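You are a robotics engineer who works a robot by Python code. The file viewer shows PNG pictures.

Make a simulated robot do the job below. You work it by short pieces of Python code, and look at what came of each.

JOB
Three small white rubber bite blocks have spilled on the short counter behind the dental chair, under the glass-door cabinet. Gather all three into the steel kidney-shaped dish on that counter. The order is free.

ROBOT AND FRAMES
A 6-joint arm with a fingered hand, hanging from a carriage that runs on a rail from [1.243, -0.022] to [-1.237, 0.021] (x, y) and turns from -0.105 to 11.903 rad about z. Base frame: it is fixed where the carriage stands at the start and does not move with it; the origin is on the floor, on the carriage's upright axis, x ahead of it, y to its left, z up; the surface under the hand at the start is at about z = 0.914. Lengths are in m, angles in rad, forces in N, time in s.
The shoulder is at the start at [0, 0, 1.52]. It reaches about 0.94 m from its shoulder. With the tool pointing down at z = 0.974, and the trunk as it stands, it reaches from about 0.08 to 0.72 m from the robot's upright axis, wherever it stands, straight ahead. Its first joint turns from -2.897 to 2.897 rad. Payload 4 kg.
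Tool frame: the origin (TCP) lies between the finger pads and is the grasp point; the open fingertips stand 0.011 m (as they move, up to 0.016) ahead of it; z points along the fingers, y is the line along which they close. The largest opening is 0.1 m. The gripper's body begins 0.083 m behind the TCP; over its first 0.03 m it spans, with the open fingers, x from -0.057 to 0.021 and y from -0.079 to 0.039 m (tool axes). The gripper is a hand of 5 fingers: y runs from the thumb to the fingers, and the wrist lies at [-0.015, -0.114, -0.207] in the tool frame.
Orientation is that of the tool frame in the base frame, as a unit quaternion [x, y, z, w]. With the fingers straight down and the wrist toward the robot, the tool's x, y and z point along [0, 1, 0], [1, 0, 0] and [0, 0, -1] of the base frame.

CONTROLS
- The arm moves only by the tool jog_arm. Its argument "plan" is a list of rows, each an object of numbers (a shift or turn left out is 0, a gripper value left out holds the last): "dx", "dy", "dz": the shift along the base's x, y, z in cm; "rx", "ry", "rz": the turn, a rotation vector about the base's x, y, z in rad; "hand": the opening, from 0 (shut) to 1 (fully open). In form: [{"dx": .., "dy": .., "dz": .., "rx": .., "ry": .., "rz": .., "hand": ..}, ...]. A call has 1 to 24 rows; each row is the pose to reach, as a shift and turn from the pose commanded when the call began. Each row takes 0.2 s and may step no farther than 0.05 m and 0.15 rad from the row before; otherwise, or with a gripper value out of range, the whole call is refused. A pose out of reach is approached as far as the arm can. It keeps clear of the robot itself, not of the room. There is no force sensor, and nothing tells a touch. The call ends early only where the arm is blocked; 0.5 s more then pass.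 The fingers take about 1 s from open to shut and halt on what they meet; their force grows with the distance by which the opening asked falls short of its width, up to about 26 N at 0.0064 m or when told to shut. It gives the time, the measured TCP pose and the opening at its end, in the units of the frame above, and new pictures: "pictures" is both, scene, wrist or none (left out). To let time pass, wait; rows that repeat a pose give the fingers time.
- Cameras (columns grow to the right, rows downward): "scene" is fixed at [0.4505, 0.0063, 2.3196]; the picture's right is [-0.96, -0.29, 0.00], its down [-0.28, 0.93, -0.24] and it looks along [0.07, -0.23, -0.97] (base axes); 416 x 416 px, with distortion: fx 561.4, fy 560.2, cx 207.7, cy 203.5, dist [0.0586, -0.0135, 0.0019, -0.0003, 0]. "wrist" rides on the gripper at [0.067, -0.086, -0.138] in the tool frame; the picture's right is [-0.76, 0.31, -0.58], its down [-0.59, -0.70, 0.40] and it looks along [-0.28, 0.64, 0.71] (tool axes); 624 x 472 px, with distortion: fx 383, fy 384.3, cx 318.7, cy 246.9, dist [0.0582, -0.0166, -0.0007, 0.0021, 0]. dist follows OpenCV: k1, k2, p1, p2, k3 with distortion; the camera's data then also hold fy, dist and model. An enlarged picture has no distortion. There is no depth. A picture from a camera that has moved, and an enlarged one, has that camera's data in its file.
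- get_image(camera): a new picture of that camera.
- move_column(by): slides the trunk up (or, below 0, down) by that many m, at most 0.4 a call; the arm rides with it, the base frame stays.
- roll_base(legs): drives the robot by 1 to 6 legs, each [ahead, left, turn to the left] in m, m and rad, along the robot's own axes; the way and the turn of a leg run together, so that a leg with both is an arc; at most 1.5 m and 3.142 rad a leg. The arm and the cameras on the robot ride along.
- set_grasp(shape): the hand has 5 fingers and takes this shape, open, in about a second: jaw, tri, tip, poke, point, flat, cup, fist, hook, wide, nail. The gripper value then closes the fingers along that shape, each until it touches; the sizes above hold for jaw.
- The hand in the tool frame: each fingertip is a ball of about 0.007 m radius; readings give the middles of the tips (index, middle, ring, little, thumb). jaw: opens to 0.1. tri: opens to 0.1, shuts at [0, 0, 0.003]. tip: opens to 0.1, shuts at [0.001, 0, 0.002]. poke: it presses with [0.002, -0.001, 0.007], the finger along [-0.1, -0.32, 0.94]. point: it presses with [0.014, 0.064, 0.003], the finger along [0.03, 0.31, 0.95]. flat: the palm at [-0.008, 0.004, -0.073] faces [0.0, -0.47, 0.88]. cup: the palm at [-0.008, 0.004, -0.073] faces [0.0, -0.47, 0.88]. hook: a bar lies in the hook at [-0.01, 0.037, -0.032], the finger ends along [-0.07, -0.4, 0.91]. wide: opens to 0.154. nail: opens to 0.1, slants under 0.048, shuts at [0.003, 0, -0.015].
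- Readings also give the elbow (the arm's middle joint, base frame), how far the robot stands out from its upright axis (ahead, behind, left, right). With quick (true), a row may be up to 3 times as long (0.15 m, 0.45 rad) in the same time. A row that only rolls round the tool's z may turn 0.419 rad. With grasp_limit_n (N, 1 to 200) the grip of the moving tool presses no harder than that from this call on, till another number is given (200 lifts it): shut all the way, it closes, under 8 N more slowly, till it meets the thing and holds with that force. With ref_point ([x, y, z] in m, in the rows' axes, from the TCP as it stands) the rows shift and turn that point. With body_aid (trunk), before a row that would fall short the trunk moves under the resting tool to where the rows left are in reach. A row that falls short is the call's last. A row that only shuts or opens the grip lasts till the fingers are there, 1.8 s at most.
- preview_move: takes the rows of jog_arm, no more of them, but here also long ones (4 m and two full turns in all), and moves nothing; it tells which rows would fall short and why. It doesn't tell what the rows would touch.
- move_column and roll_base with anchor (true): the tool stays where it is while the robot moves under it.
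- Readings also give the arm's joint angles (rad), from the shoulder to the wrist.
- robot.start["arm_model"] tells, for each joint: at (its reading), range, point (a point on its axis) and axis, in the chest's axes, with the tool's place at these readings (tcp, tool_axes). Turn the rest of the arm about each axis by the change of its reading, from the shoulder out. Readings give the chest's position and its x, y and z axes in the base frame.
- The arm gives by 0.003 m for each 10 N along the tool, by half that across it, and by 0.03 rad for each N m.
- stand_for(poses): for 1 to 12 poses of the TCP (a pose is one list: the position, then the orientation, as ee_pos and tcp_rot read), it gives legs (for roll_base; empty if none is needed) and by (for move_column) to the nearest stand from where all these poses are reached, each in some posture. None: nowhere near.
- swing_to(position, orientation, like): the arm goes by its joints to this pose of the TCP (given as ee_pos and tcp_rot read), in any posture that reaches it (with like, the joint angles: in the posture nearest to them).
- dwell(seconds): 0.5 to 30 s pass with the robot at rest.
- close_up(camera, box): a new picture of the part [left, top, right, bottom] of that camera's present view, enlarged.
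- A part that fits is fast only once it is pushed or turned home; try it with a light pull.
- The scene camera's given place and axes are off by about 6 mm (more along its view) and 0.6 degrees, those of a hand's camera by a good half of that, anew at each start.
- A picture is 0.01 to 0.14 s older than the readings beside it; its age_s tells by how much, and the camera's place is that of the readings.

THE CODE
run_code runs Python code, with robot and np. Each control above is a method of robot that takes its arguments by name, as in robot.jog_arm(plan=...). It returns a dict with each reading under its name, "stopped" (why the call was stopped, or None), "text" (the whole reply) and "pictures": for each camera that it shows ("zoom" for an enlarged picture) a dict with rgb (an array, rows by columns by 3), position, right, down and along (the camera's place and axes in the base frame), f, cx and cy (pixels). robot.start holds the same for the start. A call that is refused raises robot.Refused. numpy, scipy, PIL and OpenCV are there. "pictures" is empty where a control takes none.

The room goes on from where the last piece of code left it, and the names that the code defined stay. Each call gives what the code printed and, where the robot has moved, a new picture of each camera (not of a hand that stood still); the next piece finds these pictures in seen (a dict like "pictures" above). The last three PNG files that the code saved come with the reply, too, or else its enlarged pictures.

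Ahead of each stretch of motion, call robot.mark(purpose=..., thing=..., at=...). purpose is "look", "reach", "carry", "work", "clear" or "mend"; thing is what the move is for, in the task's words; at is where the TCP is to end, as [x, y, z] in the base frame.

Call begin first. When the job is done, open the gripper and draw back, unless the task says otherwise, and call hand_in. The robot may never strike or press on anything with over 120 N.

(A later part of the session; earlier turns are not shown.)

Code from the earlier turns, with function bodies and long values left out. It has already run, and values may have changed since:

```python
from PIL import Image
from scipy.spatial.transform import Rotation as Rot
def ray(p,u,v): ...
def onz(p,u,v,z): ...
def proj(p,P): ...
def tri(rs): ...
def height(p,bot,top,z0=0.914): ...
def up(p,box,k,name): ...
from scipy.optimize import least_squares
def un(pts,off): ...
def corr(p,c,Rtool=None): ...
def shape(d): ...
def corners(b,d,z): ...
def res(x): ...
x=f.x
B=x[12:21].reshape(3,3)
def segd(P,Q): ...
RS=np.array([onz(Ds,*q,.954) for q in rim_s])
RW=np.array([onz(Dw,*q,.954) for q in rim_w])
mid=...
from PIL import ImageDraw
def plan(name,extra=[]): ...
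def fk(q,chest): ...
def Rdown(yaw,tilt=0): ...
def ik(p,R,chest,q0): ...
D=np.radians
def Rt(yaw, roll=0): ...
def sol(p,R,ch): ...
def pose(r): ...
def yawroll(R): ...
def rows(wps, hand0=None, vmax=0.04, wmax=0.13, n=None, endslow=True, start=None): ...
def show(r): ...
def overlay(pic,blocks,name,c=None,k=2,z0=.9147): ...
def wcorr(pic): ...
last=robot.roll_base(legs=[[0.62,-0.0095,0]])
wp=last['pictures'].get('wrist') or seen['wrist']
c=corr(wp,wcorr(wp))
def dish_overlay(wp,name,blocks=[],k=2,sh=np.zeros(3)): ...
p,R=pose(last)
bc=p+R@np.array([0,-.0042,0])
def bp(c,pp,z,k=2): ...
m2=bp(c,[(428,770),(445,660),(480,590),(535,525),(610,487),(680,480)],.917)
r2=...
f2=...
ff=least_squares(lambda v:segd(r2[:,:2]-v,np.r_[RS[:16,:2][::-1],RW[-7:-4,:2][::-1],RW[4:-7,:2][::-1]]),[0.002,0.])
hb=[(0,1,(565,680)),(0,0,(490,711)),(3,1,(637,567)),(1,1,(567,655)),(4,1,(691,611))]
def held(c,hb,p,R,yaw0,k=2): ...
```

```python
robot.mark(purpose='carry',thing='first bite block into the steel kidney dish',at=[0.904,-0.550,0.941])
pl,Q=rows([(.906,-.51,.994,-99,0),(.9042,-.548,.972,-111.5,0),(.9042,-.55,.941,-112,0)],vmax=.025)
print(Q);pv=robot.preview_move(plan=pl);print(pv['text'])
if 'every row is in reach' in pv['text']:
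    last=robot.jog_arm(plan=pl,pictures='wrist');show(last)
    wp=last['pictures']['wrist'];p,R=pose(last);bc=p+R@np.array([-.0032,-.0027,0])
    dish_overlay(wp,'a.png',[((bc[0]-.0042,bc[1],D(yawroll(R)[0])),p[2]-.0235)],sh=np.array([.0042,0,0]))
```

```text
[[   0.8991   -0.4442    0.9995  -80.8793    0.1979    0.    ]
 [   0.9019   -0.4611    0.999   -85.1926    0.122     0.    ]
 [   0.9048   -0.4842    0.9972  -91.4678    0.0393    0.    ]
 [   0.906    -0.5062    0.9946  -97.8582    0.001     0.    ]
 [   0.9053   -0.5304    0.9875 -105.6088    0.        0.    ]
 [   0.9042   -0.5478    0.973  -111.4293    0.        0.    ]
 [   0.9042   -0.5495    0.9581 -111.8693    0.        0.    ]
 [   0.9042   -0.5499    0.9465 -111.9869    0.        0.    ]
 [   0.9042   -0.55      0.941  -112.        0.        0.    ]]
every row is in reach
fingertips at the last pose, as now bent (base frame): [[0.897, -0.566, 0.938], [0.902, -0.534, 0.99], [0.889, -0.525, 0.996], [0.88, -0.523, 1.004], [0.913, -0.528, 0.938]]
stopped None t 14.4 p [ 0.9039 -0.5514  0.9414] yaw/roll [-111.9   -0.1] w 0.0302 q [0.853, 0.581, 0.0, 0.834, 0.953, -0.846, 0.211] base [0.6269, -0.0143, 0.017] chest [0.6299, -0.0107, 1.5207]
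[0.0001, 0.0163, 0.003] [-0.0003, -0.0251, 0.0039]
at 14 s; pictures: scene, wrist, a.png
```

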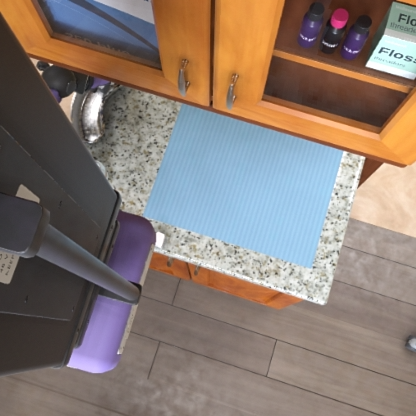

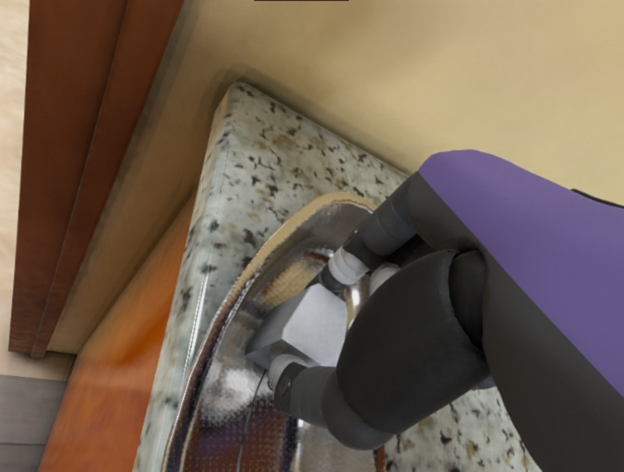

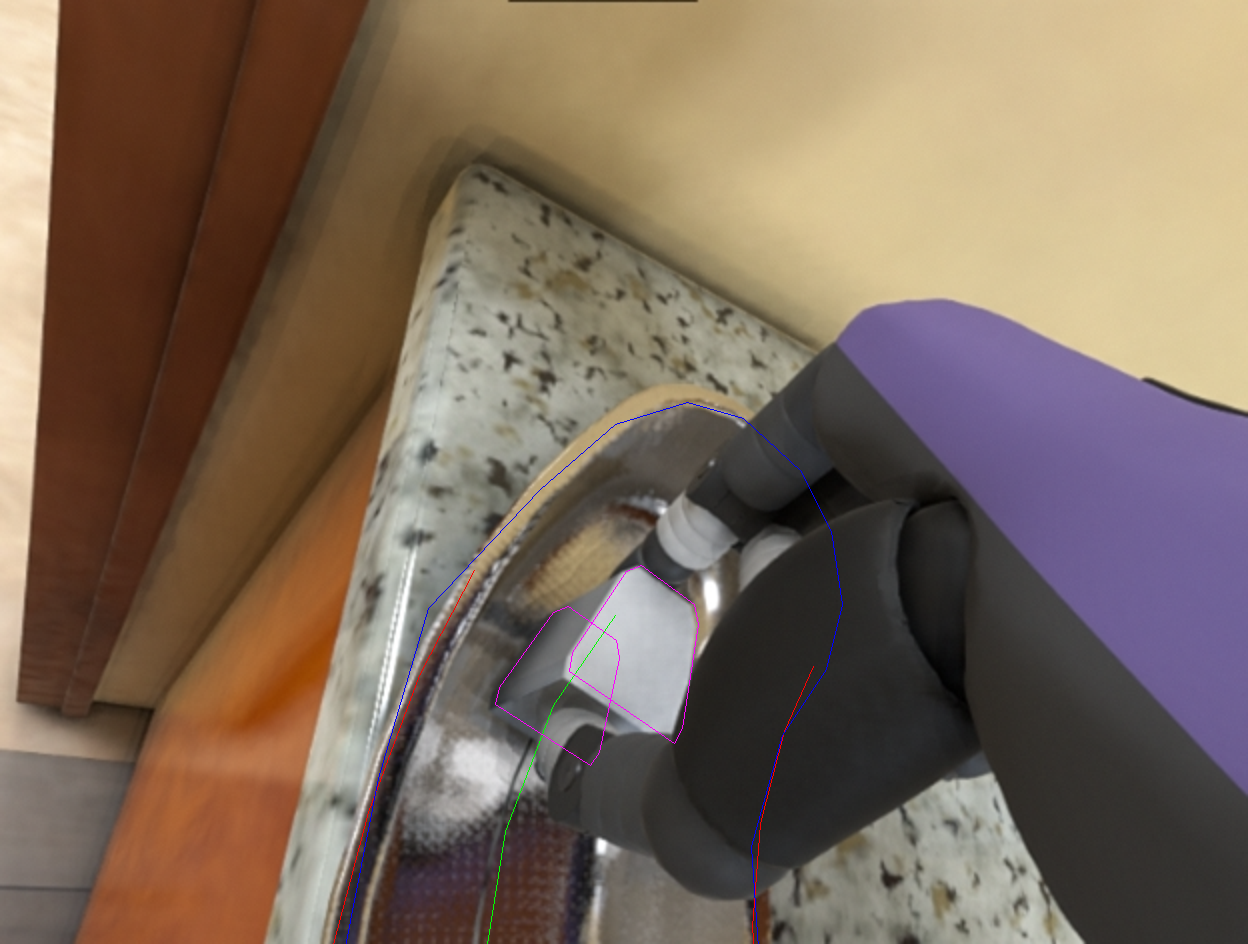

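```python
robot.mark(purpose='clear',thing='first bite block in the dish',at=[0.885,-0.49,1.0])
p,R=pose(last)
pl,Q=rows([(p[0],p[1]+.001,.972,-111,0,.48),(.900,-.535,.994,-104,1,.5),(.885,-.49,1.0,-88,3,.55)],hand0=.48,vmax=.03)
pl=[{'hand':.48}]+pl
print(Q);pv=robot.preview_move(plan=pl);print(pv['text'])
if 'every row is in reach' in pv['text']:
    last=robot.jog_arm(plan=pl,pictures='wrist');show(last)
    wp=last['pictures']['wrist']
    dish_overlay(wp,'a.png',[((bc[0]-.0042,bc[1],D(-112)),.917)],sh=np.array([.0042,0,0]))
```

```text
[[   0.9039   -0.5513    0.952  -111.7971   -0.0997    0.48  ]
 [   0.9039   -0.5505    0.9708 -111.0705   -0.0089    0.48  ]
 [   0.9003   -0.5362    0.9935 -104.5047    0.9313    0.4985]
 [   0.895    -0.5186    0.9978  -97.6197    1.8384    0.5193]
 [   0.89     -0.5039    0.9995  -92.4687    2.4787    0.5355]
 [   0.8866   -0.4944    1.      -89.3755    2.8433    0.5455]
 [   0.885    -0.49      1.      -88.        3.        0.55  ]]
every row is in reach
fingertips at the last pose, as now bent (base frame): [[0.885, -0.505, 0.997], [0.879, -0.475, 1.049], [0.864, -0.471, 1.056], [0.855, -0.473, 1.064], [0.884, -0.464, 0.997]]
stopped None t 21.2 p [ 0.8842 -0.4913  0.999 ] yaw/roll [-88.2   3. ] w 0.0579 q [0.838, 0.304, 0.0, 1.494, 1.066, -1.056, -0.415] base [0.6269, -0.0143, 0.017] chest [0.6298, -0.0105, 1.5206]
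[-0.0001, 0.0343, 0.0033] [-0.0001, -0.0345, 0.0021]
at 21 s; pictures: scene, wrist, a.png
```

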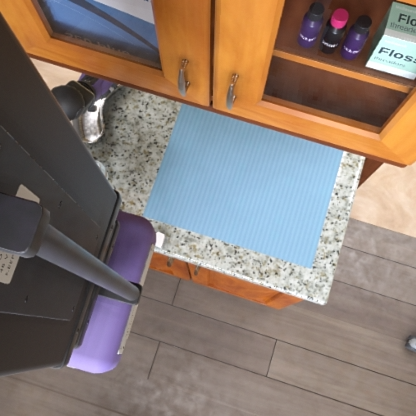

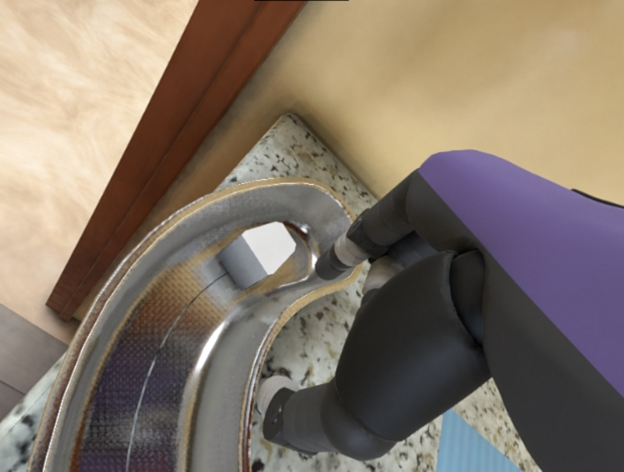

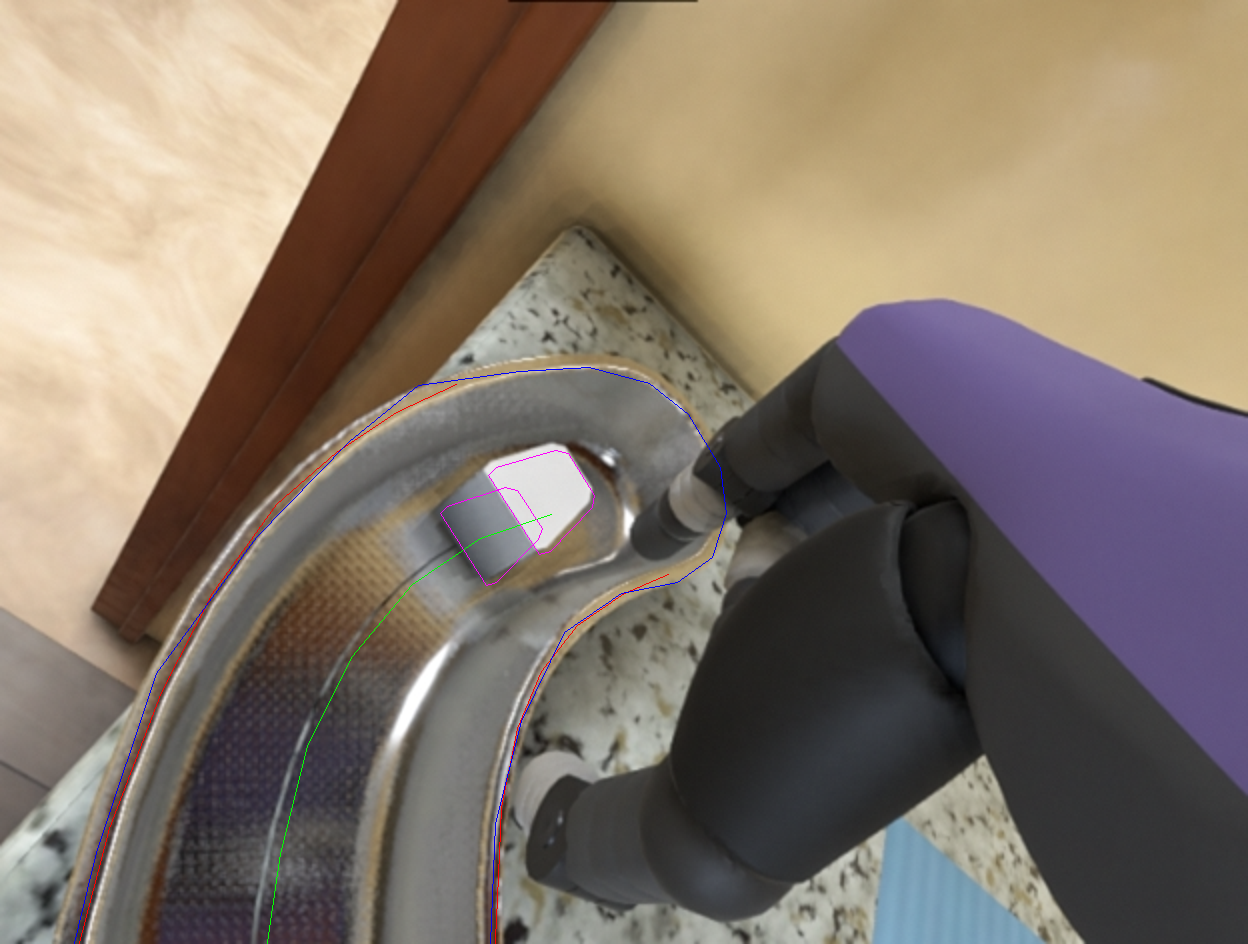

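```python
robot.mark(purpose='reach',thing='second white bite block',at=[0.631,-0.189,0.938])
last=robot.roll_base(legs=[[-0.205,0.007,0]]);show(last)
pl,Q=rows([(.665,-.37,1.0,-58,6,.55),(.645,-.25,.992,-24,9,.55),(.633,-.196,.972,-9,10,.55)],hand0=.55,vmax=.04)
print(Q);pv=robot.preview_move(plan=pl);print(pv['text'])
```

```text
stopped None t 22.9 p [ 0.6763 -0.4878  0.998 ] yaw/roll [-88.4   3. ] w 0.0582 q [0.838, 0.305, 0.0, 1.492, 1.066, -1.058, -0.414] base [0.42, -0.0098, 0.016] chest [0.4218, -0.0078, 1.5187]
[-0.0001, 0.0343, 0.0033] [-0.0001, -0.0345, 0.0021]
[[  0.6756  -0.4771   0.9985 -85.7356   3.2579   0.55  ]
 [  0.6739  -0.4559   0.9992 -80.4243   3.8043   0.55  ]
 [  0.6712  -0.4262   0.9998 -72.8352   4.5683   0.55  ]
 [  0.6682  -0.3971   1.     -65.2442   5.3116   0.55  ]
 [  0.6648  -0.3687   1.     -57.6512   6.0326   0.55  ]
 [  0.6611  -0.3412   0.9995 -50.057    6.7451   0.55  ]
 [  0.6569  -0.3145   0.9982 -42.4614   7.448    0.55  ]
 [  0.6522  -0.2881   0.9961 -34.8635   8.1226   0.55  ]
 [  0.6472  -0.2616   0.9934 -27.2623   8.75     0.55  ]
 [  0.6418  -0.2345   0.9885 -19.6567   9.3128   0.55  ]
 [  0.6372  -0.2139   0.9803 -13.9487   9.6934   0.55  ]
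 [  0.6343  -0.2015   0.9746 -10.5228   9.9077   0.55  ]
 [  0.633   -0.196    0.972   -9.      10.       0.55  ]]
every row is in reach
fingertips at the last pose, as now bent (base frame): [[0.667, -0.202, 0.969], [0.621, -0.197, 1.006], [0.614, -0.21, 1.017], [0.615, -0.217, 1.027], [0.599, -0.191, 0.97]]
at 23 s; pictures: scene, wrist
```

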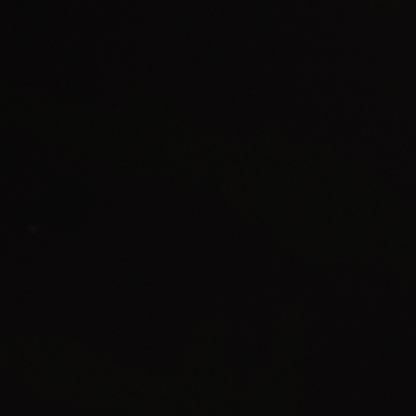

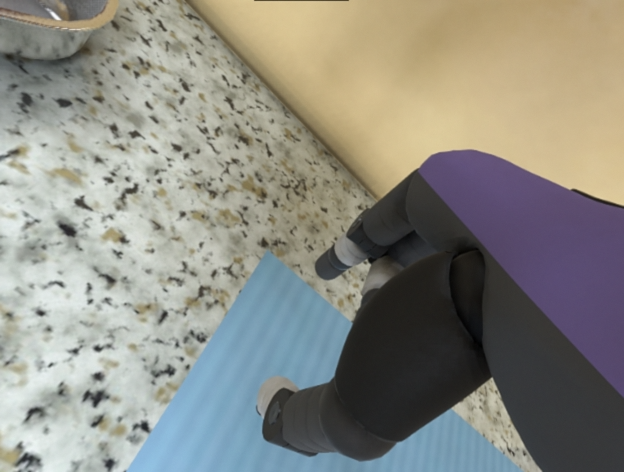

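```python
last=robot.jog_arm(plan=pl,pictures='wrist');show(last)
wp=last['pictures']['wrist'];overlay(wp,B[1:],'a.png',wcorr(wp))
```

```text
stopped None t 26.7 p [ 0.634  -0.1949  0.9716] yaw/roll [-8.9  9.9] w 0.0582 q [1.401, -0.401, 0.0, 2.162, -1.248, -0.991, 0.016] base [0.4212, -0.0038, 0.015] chest [0.4221, -0.0063, 1.5209]
[-0.0001, 0.0343, 0.0033] [-0.0001, -0.0345, 0.0021]
at 27 s; pictures: scene, wrist, a.png
```

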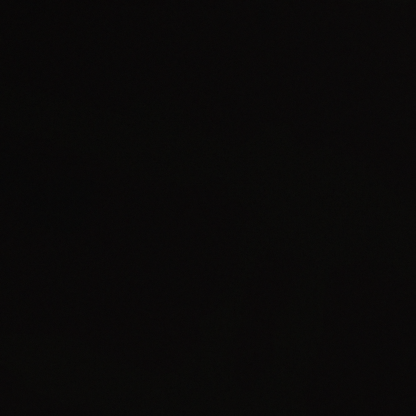

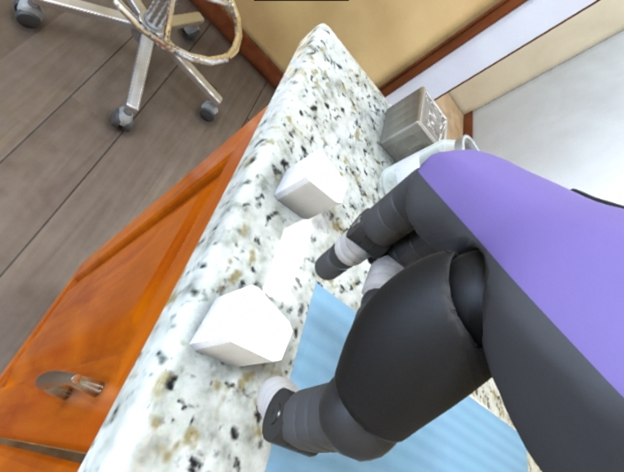

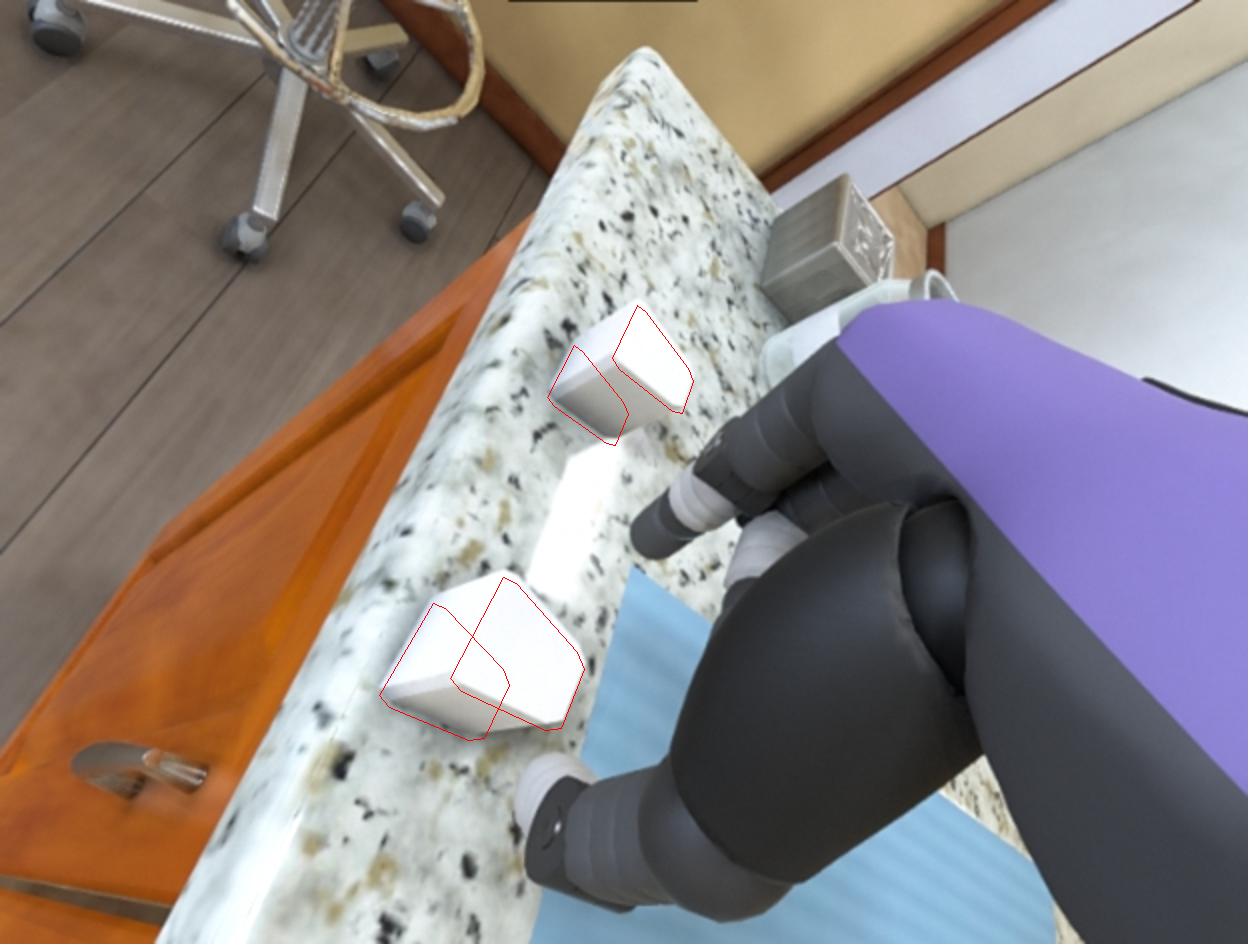

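```python
pl,Q=rows([(.6333,-.1905,.956,-7.7,10,.55),(.633,-.1895,.938,-7.7,10,.55)],hand0=.55,vmax=.015)
print(Q);pv=robot.preview_move(plan=pl);print(pv['text'])
if 'every row is in reach' in pv['text']:
    last=robot.jog_arm(plan=pl);show(last)
    if last['stopped'] is None:
        last=robot.jog_arm(plan=[{'hand':0}],grasp_limit_n=10,pictures='wrist');show(last)
        wp=last['pictures']['wrist'];overlay(wp,B[1:],'a.png',wcorr(wp))
```

```text
[[ 0.6334 -0.1912  0.9601 -7.8126  9.9944  0.55  ]
 [ 0.6331 -0.1897  0.9449 -7.7    10.      0.55  ]
 [ 0.633  -0.1895  0.938  -7.7    10.      0.55  ]]
every row is in reach
fingertips at the last pose, as now bent (base frame): [[0.666, -0.196, 0.935], [0.62, -0.192, 0.972], [0.613, -0.205, 0.983], [0.614, -0.212, 0.993], [0.598, -0.186, 0.936]]
stopped None t 27.9 p [ 0.6317 -0.1916  0.9382] yaw/roll [-8. 10.] w 0.0582 q [1.391, -0.445, 0.0, 2.058, -1.058, -0.918, -0.225] base [0.4212, -0.0038, 0.015] chest [0.4221, -0.0063, 1.5209]
[-0.0001, 0.0343, 0.0033] [-0.0001, -0.0345, 0.0021]
stopped None t 33.4 p [ 0.6318 -0.1917  0.9384] yaw/roll [-8. 10.] w 0.0363 q [1.391, -0.445, 0.0, 2.058, -1.058, -0.918, -0.225] base [0.4212, -0.0038, 0.015] chest [0.4221, -0.0063, 1.5209]
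[0.001, 0.0143, 0.0023] [-0.0001, -0.0345, 0.0021]
at 34 s; pictures: scene, wrist, a.png
```

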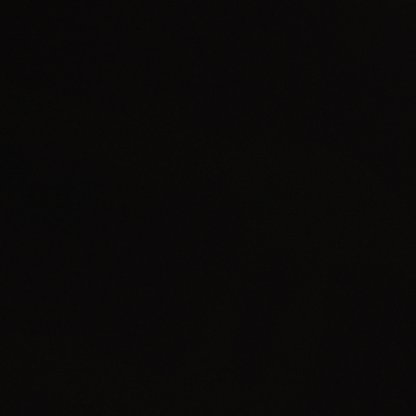

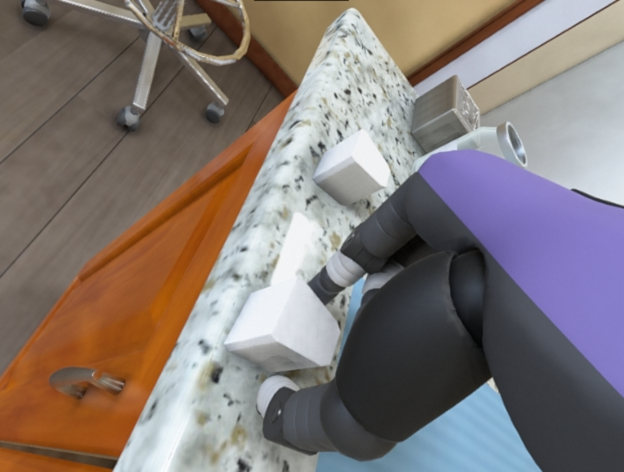

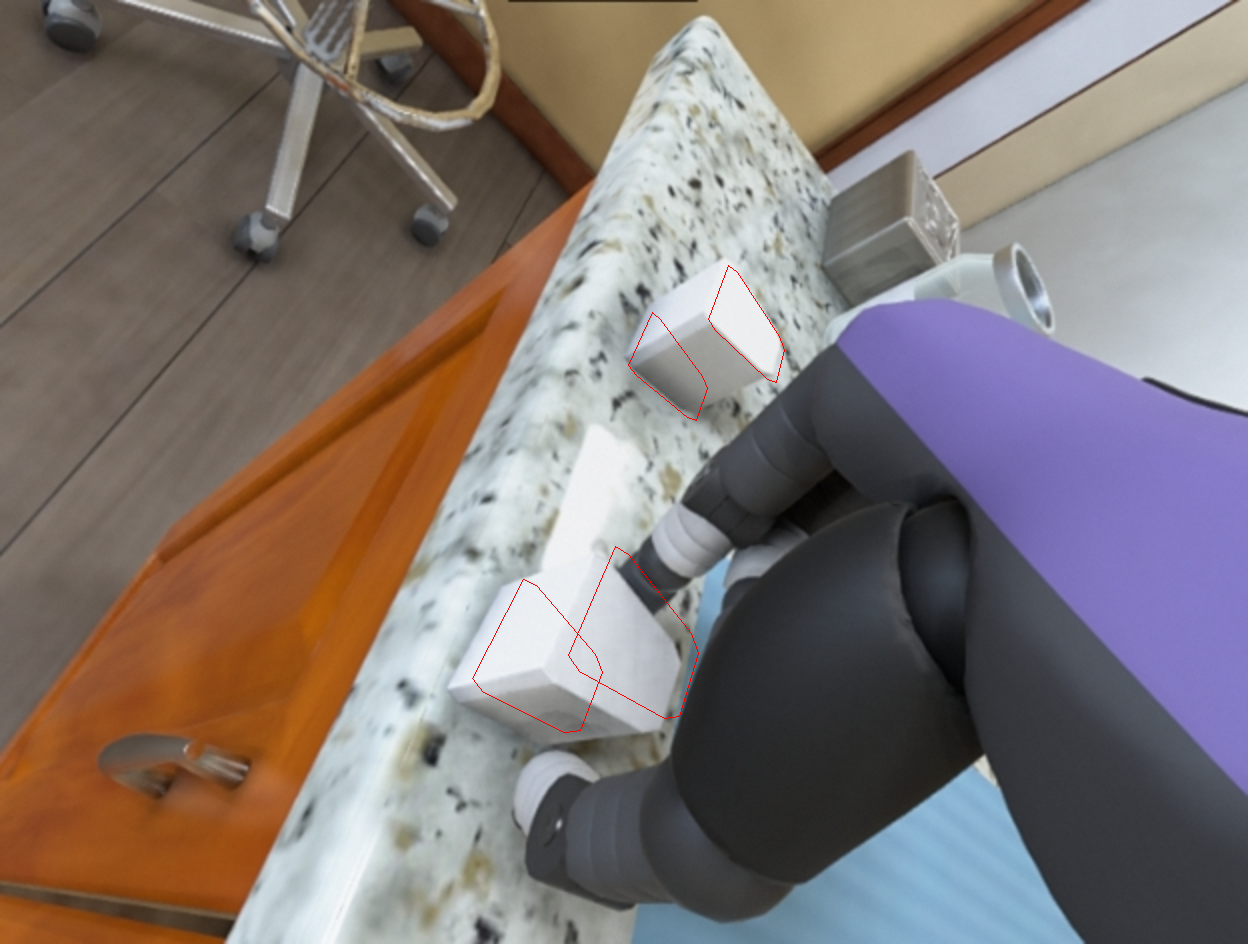

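```python
print(last['text'])
g=robot.get_image(camera='wrist');print(g['text'])
z=robot.close_up(camera='wrist',box=[200,250,420,470])
```

```text
clock: 33.4
ee_pos: [0.6318, -0.1917, 0.9384]
tcp_rot: [0.752, 0.653, -0.063, 0.061]
gripper_width: 0.0363
shape: tip
fingertips: [[0.001, 0.0143, 0.0023], [-0.0086, -0.0113, -0.0323], [-0.0241, -0.0174, -0.0409], [-0.0336, -0.0148, -0.0486], [-0.0001, -0.0345, 0.0021]]
joint angles: [1.391, -0.445, 0.0, 2.058, -1.058, -0.918, -0.225]
elbow: [0.3952, 0.1148, 1.17]
joints allow a turn about the tool's z of: [0.175, -0.175]
trunk travel left (down, up): [-0.473, 0.127]
robot x, y, heading: [0.4212, -0.0038, 0.015]
stands out: [0.317, 0.094, 0.19, 0.238]
chest position: [0.4221, -0.0063, 1.5209]
chest axes: [[0.9999, 0.0163, 0.0], [-0.0163, 0.9999, 0.0], [0.0, 0.0, 1.0]]
taken
at 36 s; pictures: 045_zoom.png
```

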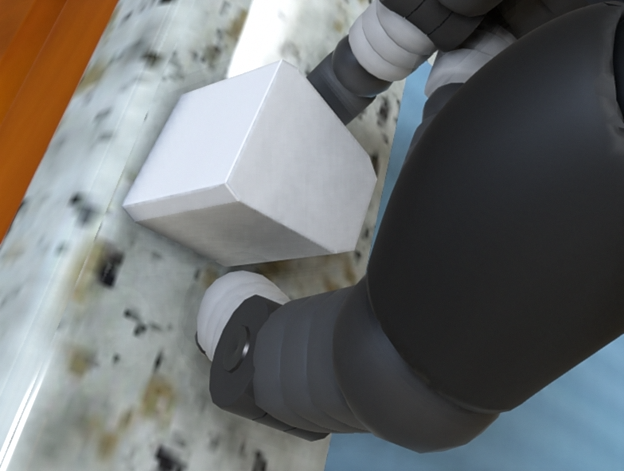

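```python
r=robot.dwell(seconds=0.5);print(r['text'])
z=robot.close_up(camera='wrist',box=[200,250,420,470])
```

```text
clock: 38.4
ee_pos: [0.6318, -0.1917, 0.9384]
tcp_rot: [0.752, 0.653, -0.063, 0.061]
gripper_width: 0.043
shape: tip
fingertips: [[0.0022, 0.0124, 0.0024], [-0.0086, -0.0113, -0.0323], [-0.0241, -0.0174, -0.0409], [-0.0336, -0.0148, -0.0486], [-0.0001, -0.0345, 0.0021]]
joint angles: [1.391, -0.445, 0.0, 2.058, -1.058, -0.918, -0.225]
elbow: [0.3952, 0.1148, 1.17]
trunk travel left (down, up): [-0.473, 0.127]
robot x, y, heading: [0.4212, -0.0038, 0.015]
stands out: [0.317, 0.094, 0.19, 0.238]
chest position: [0.4221, -0.0063, 1.5209]
chest axes: [[0.9999, 0.0163, 0.0], [-0.0163, 0.9999, 0.0], [0.0, 0.0, 1.0]]
at 39 s; pictures: scene, wrist, 047_zoom.png
```

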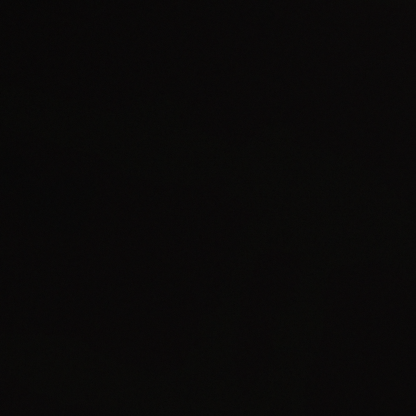

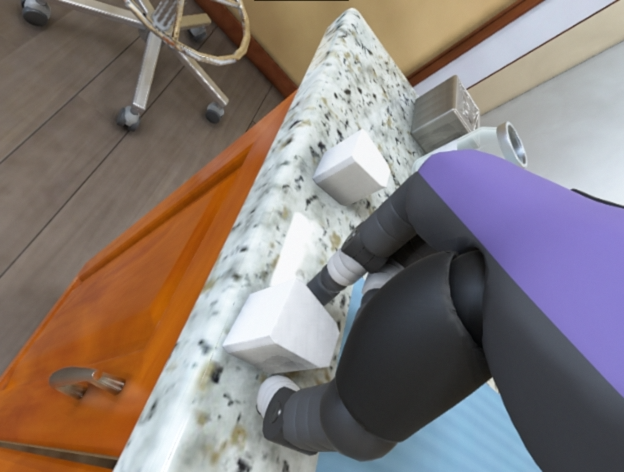

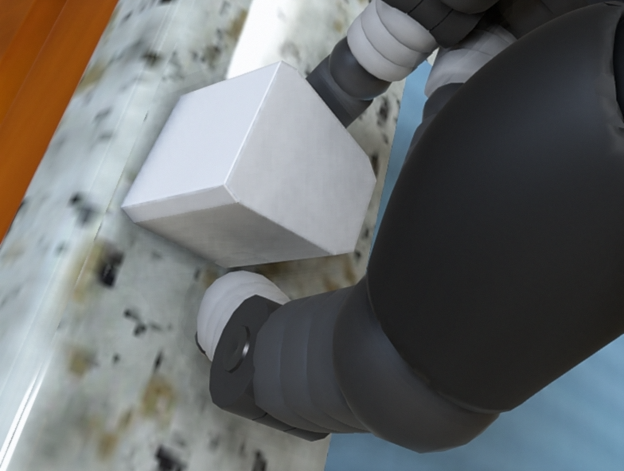

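```python
last=r
zp=z['pictures']['zoom'];c=corr(zp,wcorr(zp))
def fitb(c,ob,b0,z0=.9147):
    f=least_squares(lambda b:np.concatenate([proj(c,corners(b,x[21:28],z0+.0324*t)[i])-uv for i,t,uv in ob]),b0,x_scale=[.001,.001,.05]);print('block',f.x[:2],np.degrees(f.x[2]),f.fun.round(0));return f.x
b2=fitb(c,[(7,1,(225,184)),(6,1,(233,199)),(5,1,(337,254)),(4,1,(356,250)),(3,1,(377,178)),(0,1,(281,61)),(7,0,(121,208)),(6,0,(133,221)),(0,0,(182,96))],B[1])
p,R=pose(last);print('in tool',R.T@(np.r_[b2[:2],.931]-p))
im=Image.fromarray(zp['rgb']);d=ImageDraw.Draw(im)
for t in last['fingertips']:
    Pw=p+R@np.array(t);u=proj(c,Pw);rr=.007*zp['f']/np.linalg.norm(Pw-c['position']);d.ellipse([u[0]-rr,u[1]-rr,u[0]+rr,u[1]+rr],outline='red')
im.resize((1248,942),Image.BICUBIC).save('a.png')
```

```text
block [ 0.6232 -0.184 ] -97.79973240471243 [-1. -0.  5.  2. -2. -1. -3.  1. -1.  1.  0. -1.  0. -1.  0.  1. -1. -1.]
in tool [ 0.0076 -0.0097  0.0061]
at 39 s; pictures: a.png
```

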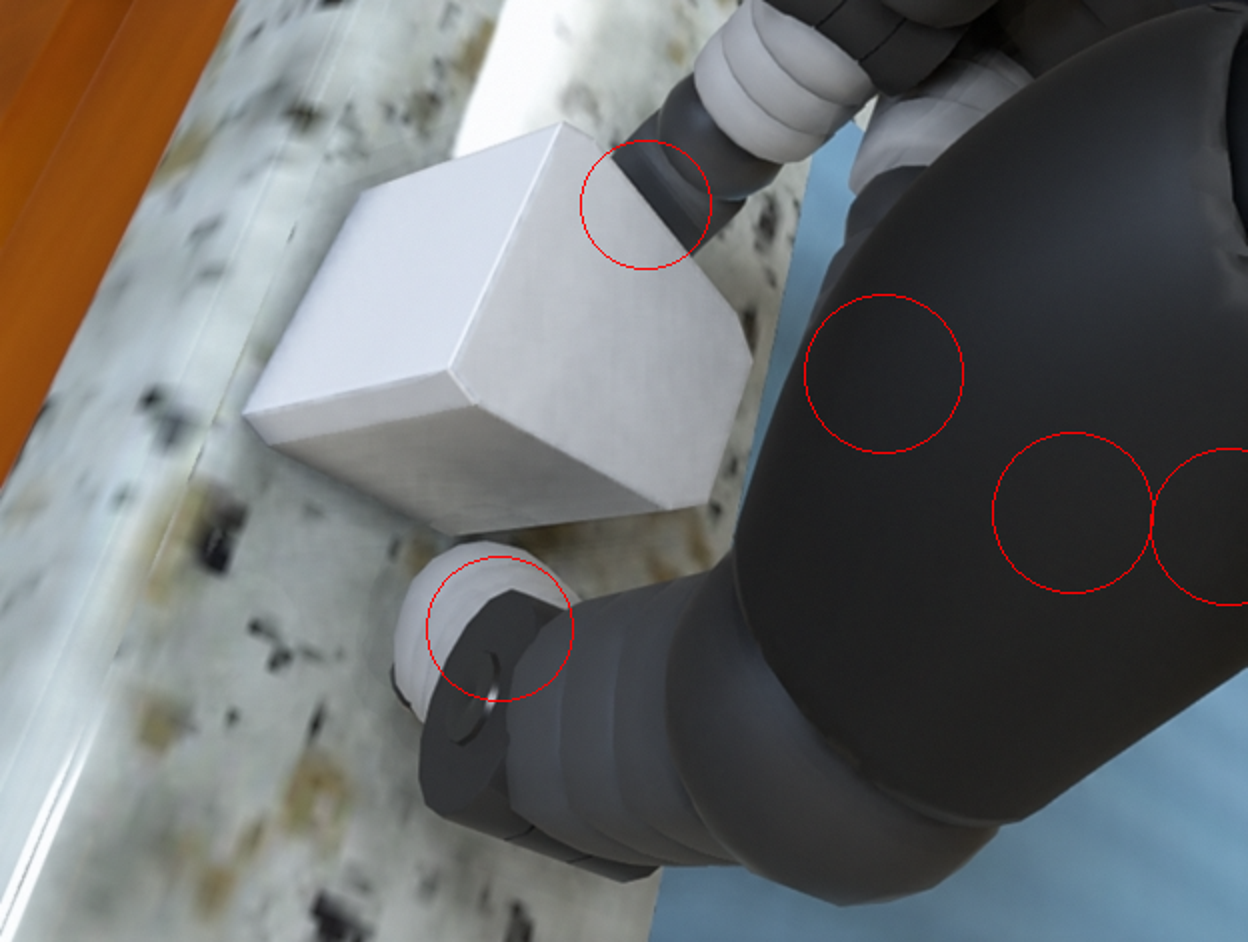

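```python
robot.mark(purpose='mend',thing='grip on the second bite block',at=[0.626,-0.184,0.938])
last=robot.jog_arm(plan=[{'hand':.7},{'dx':-.3,'dy':.4,'hand':.7},{'dx':-.6,'dy':.8,'hand':.7}],pictures='wrist');show(last);print(last['fingertips'])
```

```text
stopped None t 44.8 p [ 0.6267 -0.1853  0.9398] yaw/roll [-8.  10.2] w 0.0614 q [1.422, -0.468, 0.0, 2.075, -1.08, -0.913, -0.234] base [0.4212, -0.0039, 0.015] chest [0.4221, -0.0063, 1.5209]
[0.0001, 0.0423, 0.0034] [0.0001, -0.0429, 0.0021]
[[0.0001, 0.0423, 0.0034], [-0.0086, -0.0113, -0.0323], [-0.0241, -0.0174, -0.0409], [-0.0336, -0.0148, -0.0486], [0.0001, -0.0429, 0.0021]]
at 45 s; pictures: scene, wrist
```

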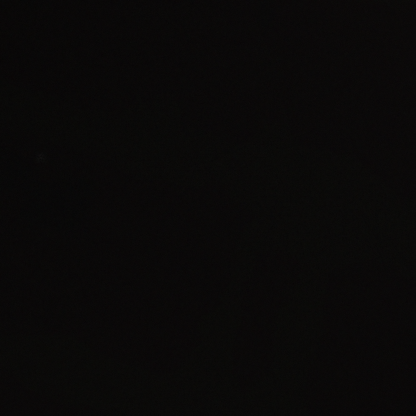

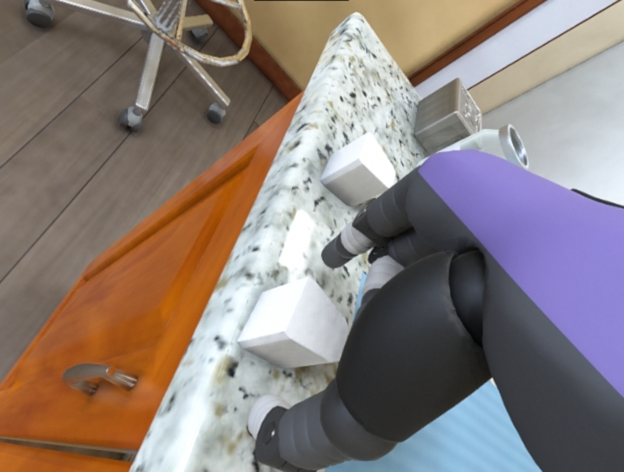

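```python
last=robot.jog_arm(plan=[{'dz':-.15,'hand':.42}],pictures='wrist');show(last);print(last['fingertips'])
z=robot.close_up(camera='wrist',box=[200,250,420,470])
```

```text
stopped None t 47.6 p [ 0.627  -0.1837  0.9391] yaw/roll [-8. 10.] w 0.0536 q [1.419, -0.471, 0.0, 2.072, -1.075, -0.911, -0.239] base [0.4212, -0.0038, 0.015] chest [0.4221, -0.0063, 1.5209]
[-0.0007, 0.0289, 0.0045] [-0.0001, -0.032, 0.0028]
[[-0.0007, 0.0289, 0.0045], [-0.0086, -0.0113, -0.0323], [-0.0241, -0.0174, -0.0409], [-0.0336, -0.0148, -0.0486], [-0.0001, -0.032, 0.0028]]
at 48 s; pictures: scene, wrist, 052_zoom.png
```

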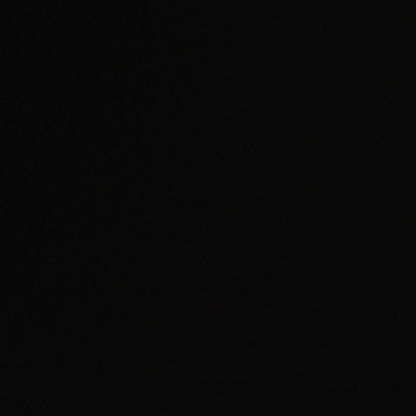

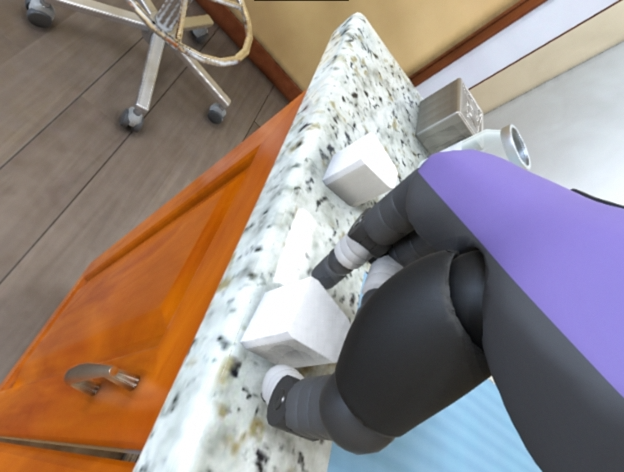

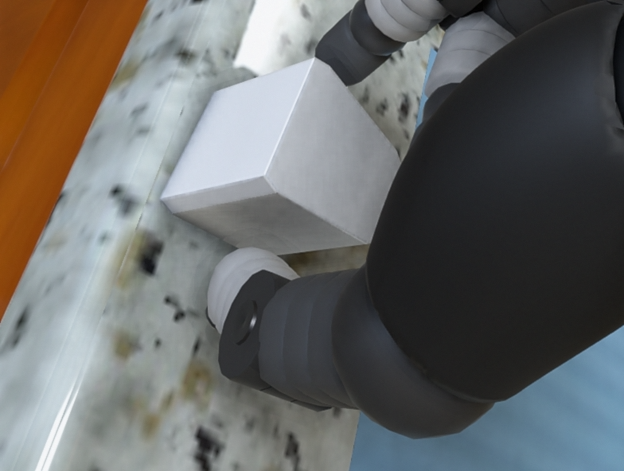

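```python
last=robot.jog_arm(plan=[{'hand':0}],grasp_limit_n=10,pictures='wrist');show(last);print(last['fingertips'])
z=robot.close_up(camera='wrist',box=[200,250,420,470])
```

```text
stopped None t 49.7 p [ 0.627  -0.1837  0.9391] yaw/roll [-8. 10.] w 0.0202 q [1.419, -0.471, 0.0, 2.072, -1.073, -0.911, -0.239] base [0.4212, -0.0038, 0.015] chest [0.4221, -0.0063, 1.5209]
[0.0018, 0.0146, 0.0027] [-0.0001, -0.0209, 0.003]
[[0.0018, 0.0146, 0.0027], [-0.0094, -0.0156, -0.0388], [-0.0228, -0.0182, -0.0465], [-0.0325, -0.0168, -0.055], [-0.0001, -0.0209, 0.003]]
at 50 s; pictures: scene, wrist, 055_zoom.png
```

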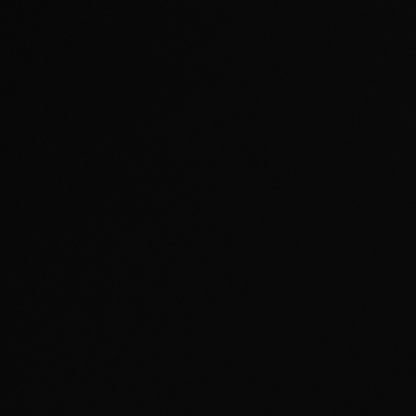

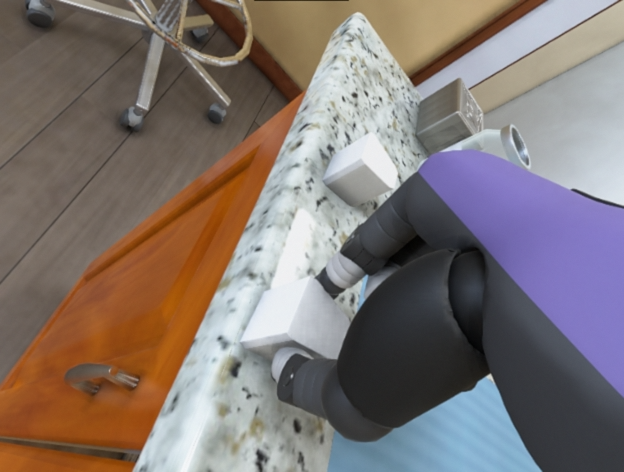

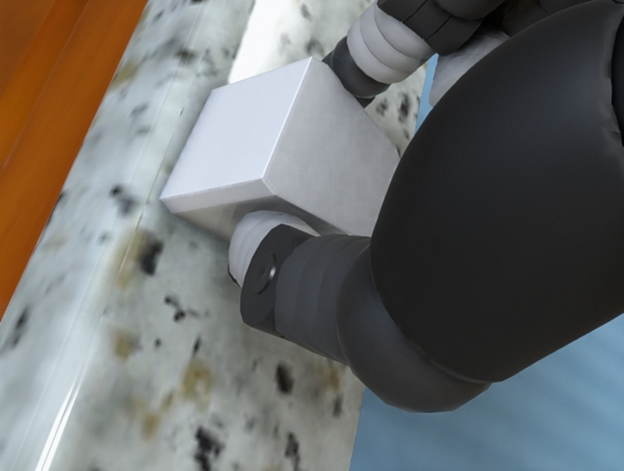

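```python
robot.mark(purpose='carry',thing='second bite block into the steel kidney dish',at=[0.916,-0.483,0.942])
pl,Q=rows([(.631,-.191,.966,-10,10),(.68,-.29,.999,-28,10),(.78,-.405,1.0,-49,10),(.875,-.462,.998,-58,10),(.913,-.481,.988,-60,10)],vmax=.036)
print(Q);pv=robot.preview_move(plan=pl);print(pv['text'])
pl2,_=rows([(.917,-.484,.942,-60,10)]);print(robot.preview_move(plan=pl[-1:]+pl2[-1:])['text'])
```

```text
[[  0.6284  -0.1862   0.9531  -8.7802  10.0203   0.    ]
 [  0.6332  -0.1954   0.9707 -10.999   10.       0.    ]
 [  0.6458  -0.2228   0.9856 -16.1887  10.       0.    ]
 [  0.6629  -0.2591   0.9955 -22.5372  10.       0.    ]
 [  0.6816  -0.2925   0.999  -28.4471  10.       0.    ]
 [  0.7019  -0.3218   0.9995 -33.8744  10.       0.    ]
 [  0.7249  -0.3507   0.9998 -39.2563  10.       0.    ]
 [  0.75    -0.3778   0.9999 -44.2514  10.       0.    ]
 [  0.7765  -0.4021   1.     -48.518   10.       0.    ]
 [  0.8052  -0.423    0.9999 -52.0327  10.       0.    ]
 [  0.8368  -0.4415   0.9993 -55.0964  10.       0.    ]
 [  0.8689  -0.4587   0.9983 -57.5932  10.       0.    ]
 [  0.8925  -0.4711   0.9948 -59.0341  10.       0.    ]
 [  0.9067  -0.478    0.9901 -59.7294  10.       0.    ]
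 [  0.913   -0.481    0.988  -60.      10.       0.    ]]
every row is in reach
fingertips at the last pose, as now bent (base frame): [[0.92, -0.493, 0.983], [0.903, -0.468, 1.026], [0.891, -0.472, 1.036], [0.885, -0.477, 1.046], [0.901, -0.462, 0.984]]
every row is in reach
fingertips at the last pose, as now bent (base frame): [[0.924, -0.496, 0.937], [0.907, -0.471, 0.98], [0.895, -0.475, 0.99], [0.889, -0.48, 1.0], [0.905, -0.465, 0.938]]
at 50 s; pictures: scene, wrist
```

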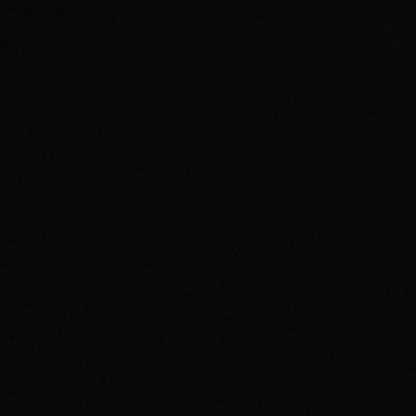

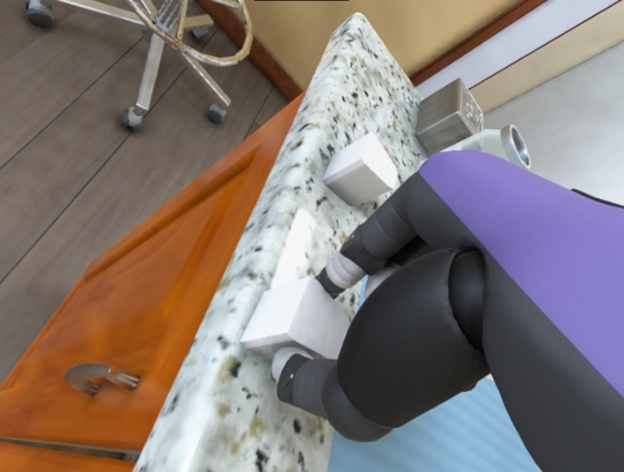

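```python
last=robot.jog_arm(plan=pl,pictures='wrist');show(last)
wp=last['pictures']['wrist']
dish_overlay(wp,'a.png',[((.9025-.0042,-.548,D(-112)),.917)],sh=np.array([.0042,0,0]))
z=robot.close_up(camera='wrist',box=[200,250,420,470])
Image.fromarray(z['pictures']['zoom']['rgb']).save('b.png')
```

```text
stopped None t 53.2 p [ 0.9131 -0.4796  0.9851] yaw/roll [-59.9  10. ] w 0.0198 q [0.618, 0.712, 0.0, 0.752, 0.595, -0.829, -0.19] base [0.4212, -0.0038, 0.015] chest [0.4221, -0.0064, 1.5209]
[0.0018, 0.0146, 0.0027] [0.0011, -0.0214, 0.0034]
at 53 s; pictures: scene, wrist, a.png, b.png
```

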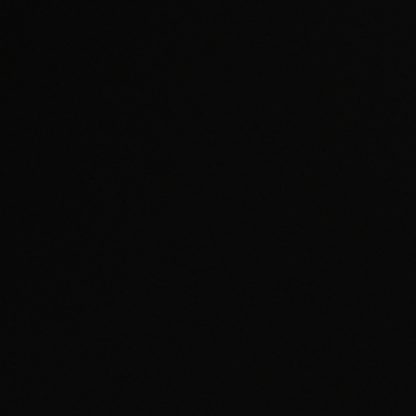

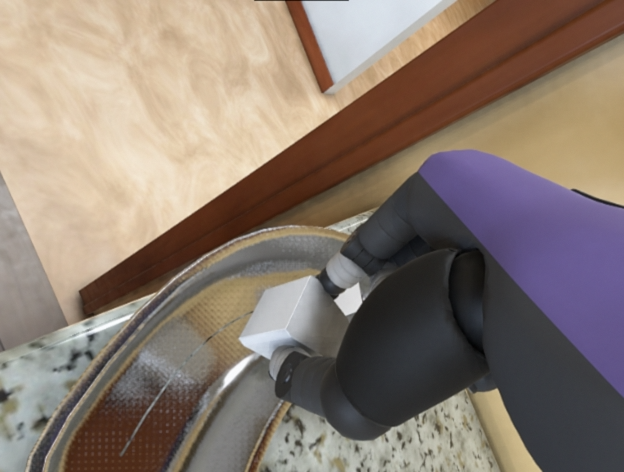

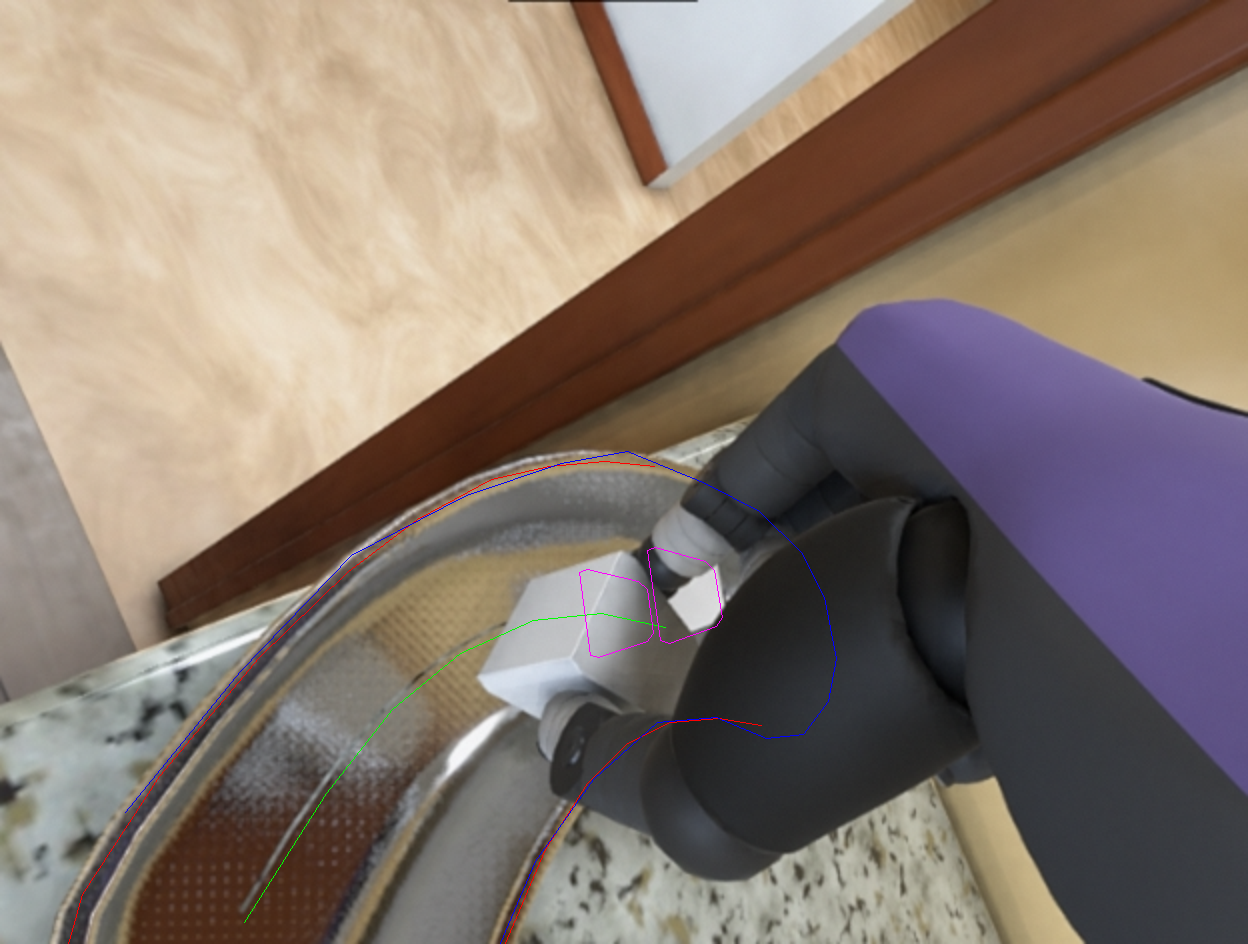

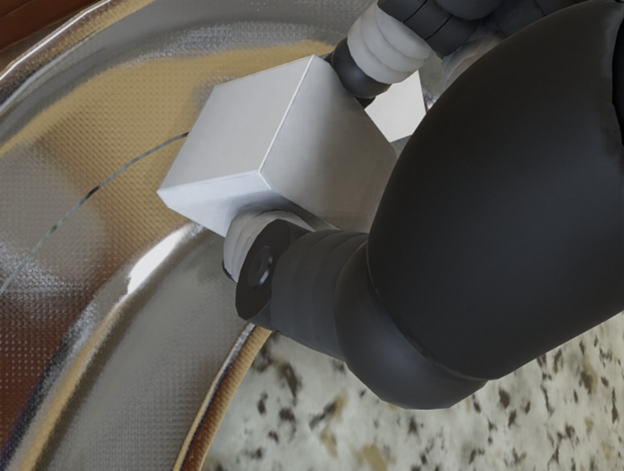

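```python
pl,Q=rows([(.917,-.4835,.966,-60.5,10),(.9175,-.484,.9422,-60.5,10)],vmax=.017)
print(Q);pv=robot.preview_move(plan=pl);print(pv['text'])
if 'every row is in reach' in pv['text']:
    last=robot.jog_arm(plan=pl,pictures='wrist');show(last)
    wp=last['pictures']['wrist']
    dish_overlay(wp,'a.png',[((.9025-.0042,-.548,D(-112)),.917)],sh=np.array([.0042,0,0]))
```

```text
[[  0.9166  -0.4831   0.9705 -60.4554   9.9965   0.    ]
 [  0.9174  -0.4839   0.951  -60.5     10.       0.    ]
 [  0.9175  -0.484    0.9422 -60.5     10.       0.    ]]
every row is in reach
fingertips at the last pose, as now bent (base frame): [[0.925, -0.497, 0.94], [0.91, -0.471, 0.993], [0.896, -0.474, 1.002], [0.89, -0.479, 1.011], [0.907, -0.466, 0.94]]
stopped None t 54.2 p [ 0.9178 -0.4841  0.9434] yaw/roll [-60.2  10.1] w 0.0198 q [0.63, 0.845, 0.0, 0.347, 0.475, -0.583, -0.009] base [0.4212, -0.0038, 0.015] chest [0.4221, -0.0063, 1.5209]
[0.0018, 0.0146, 0.0027] [0.0011, -0.0214, 0.0034]
at 54 s; pictures: scene, wrist, a.png
```

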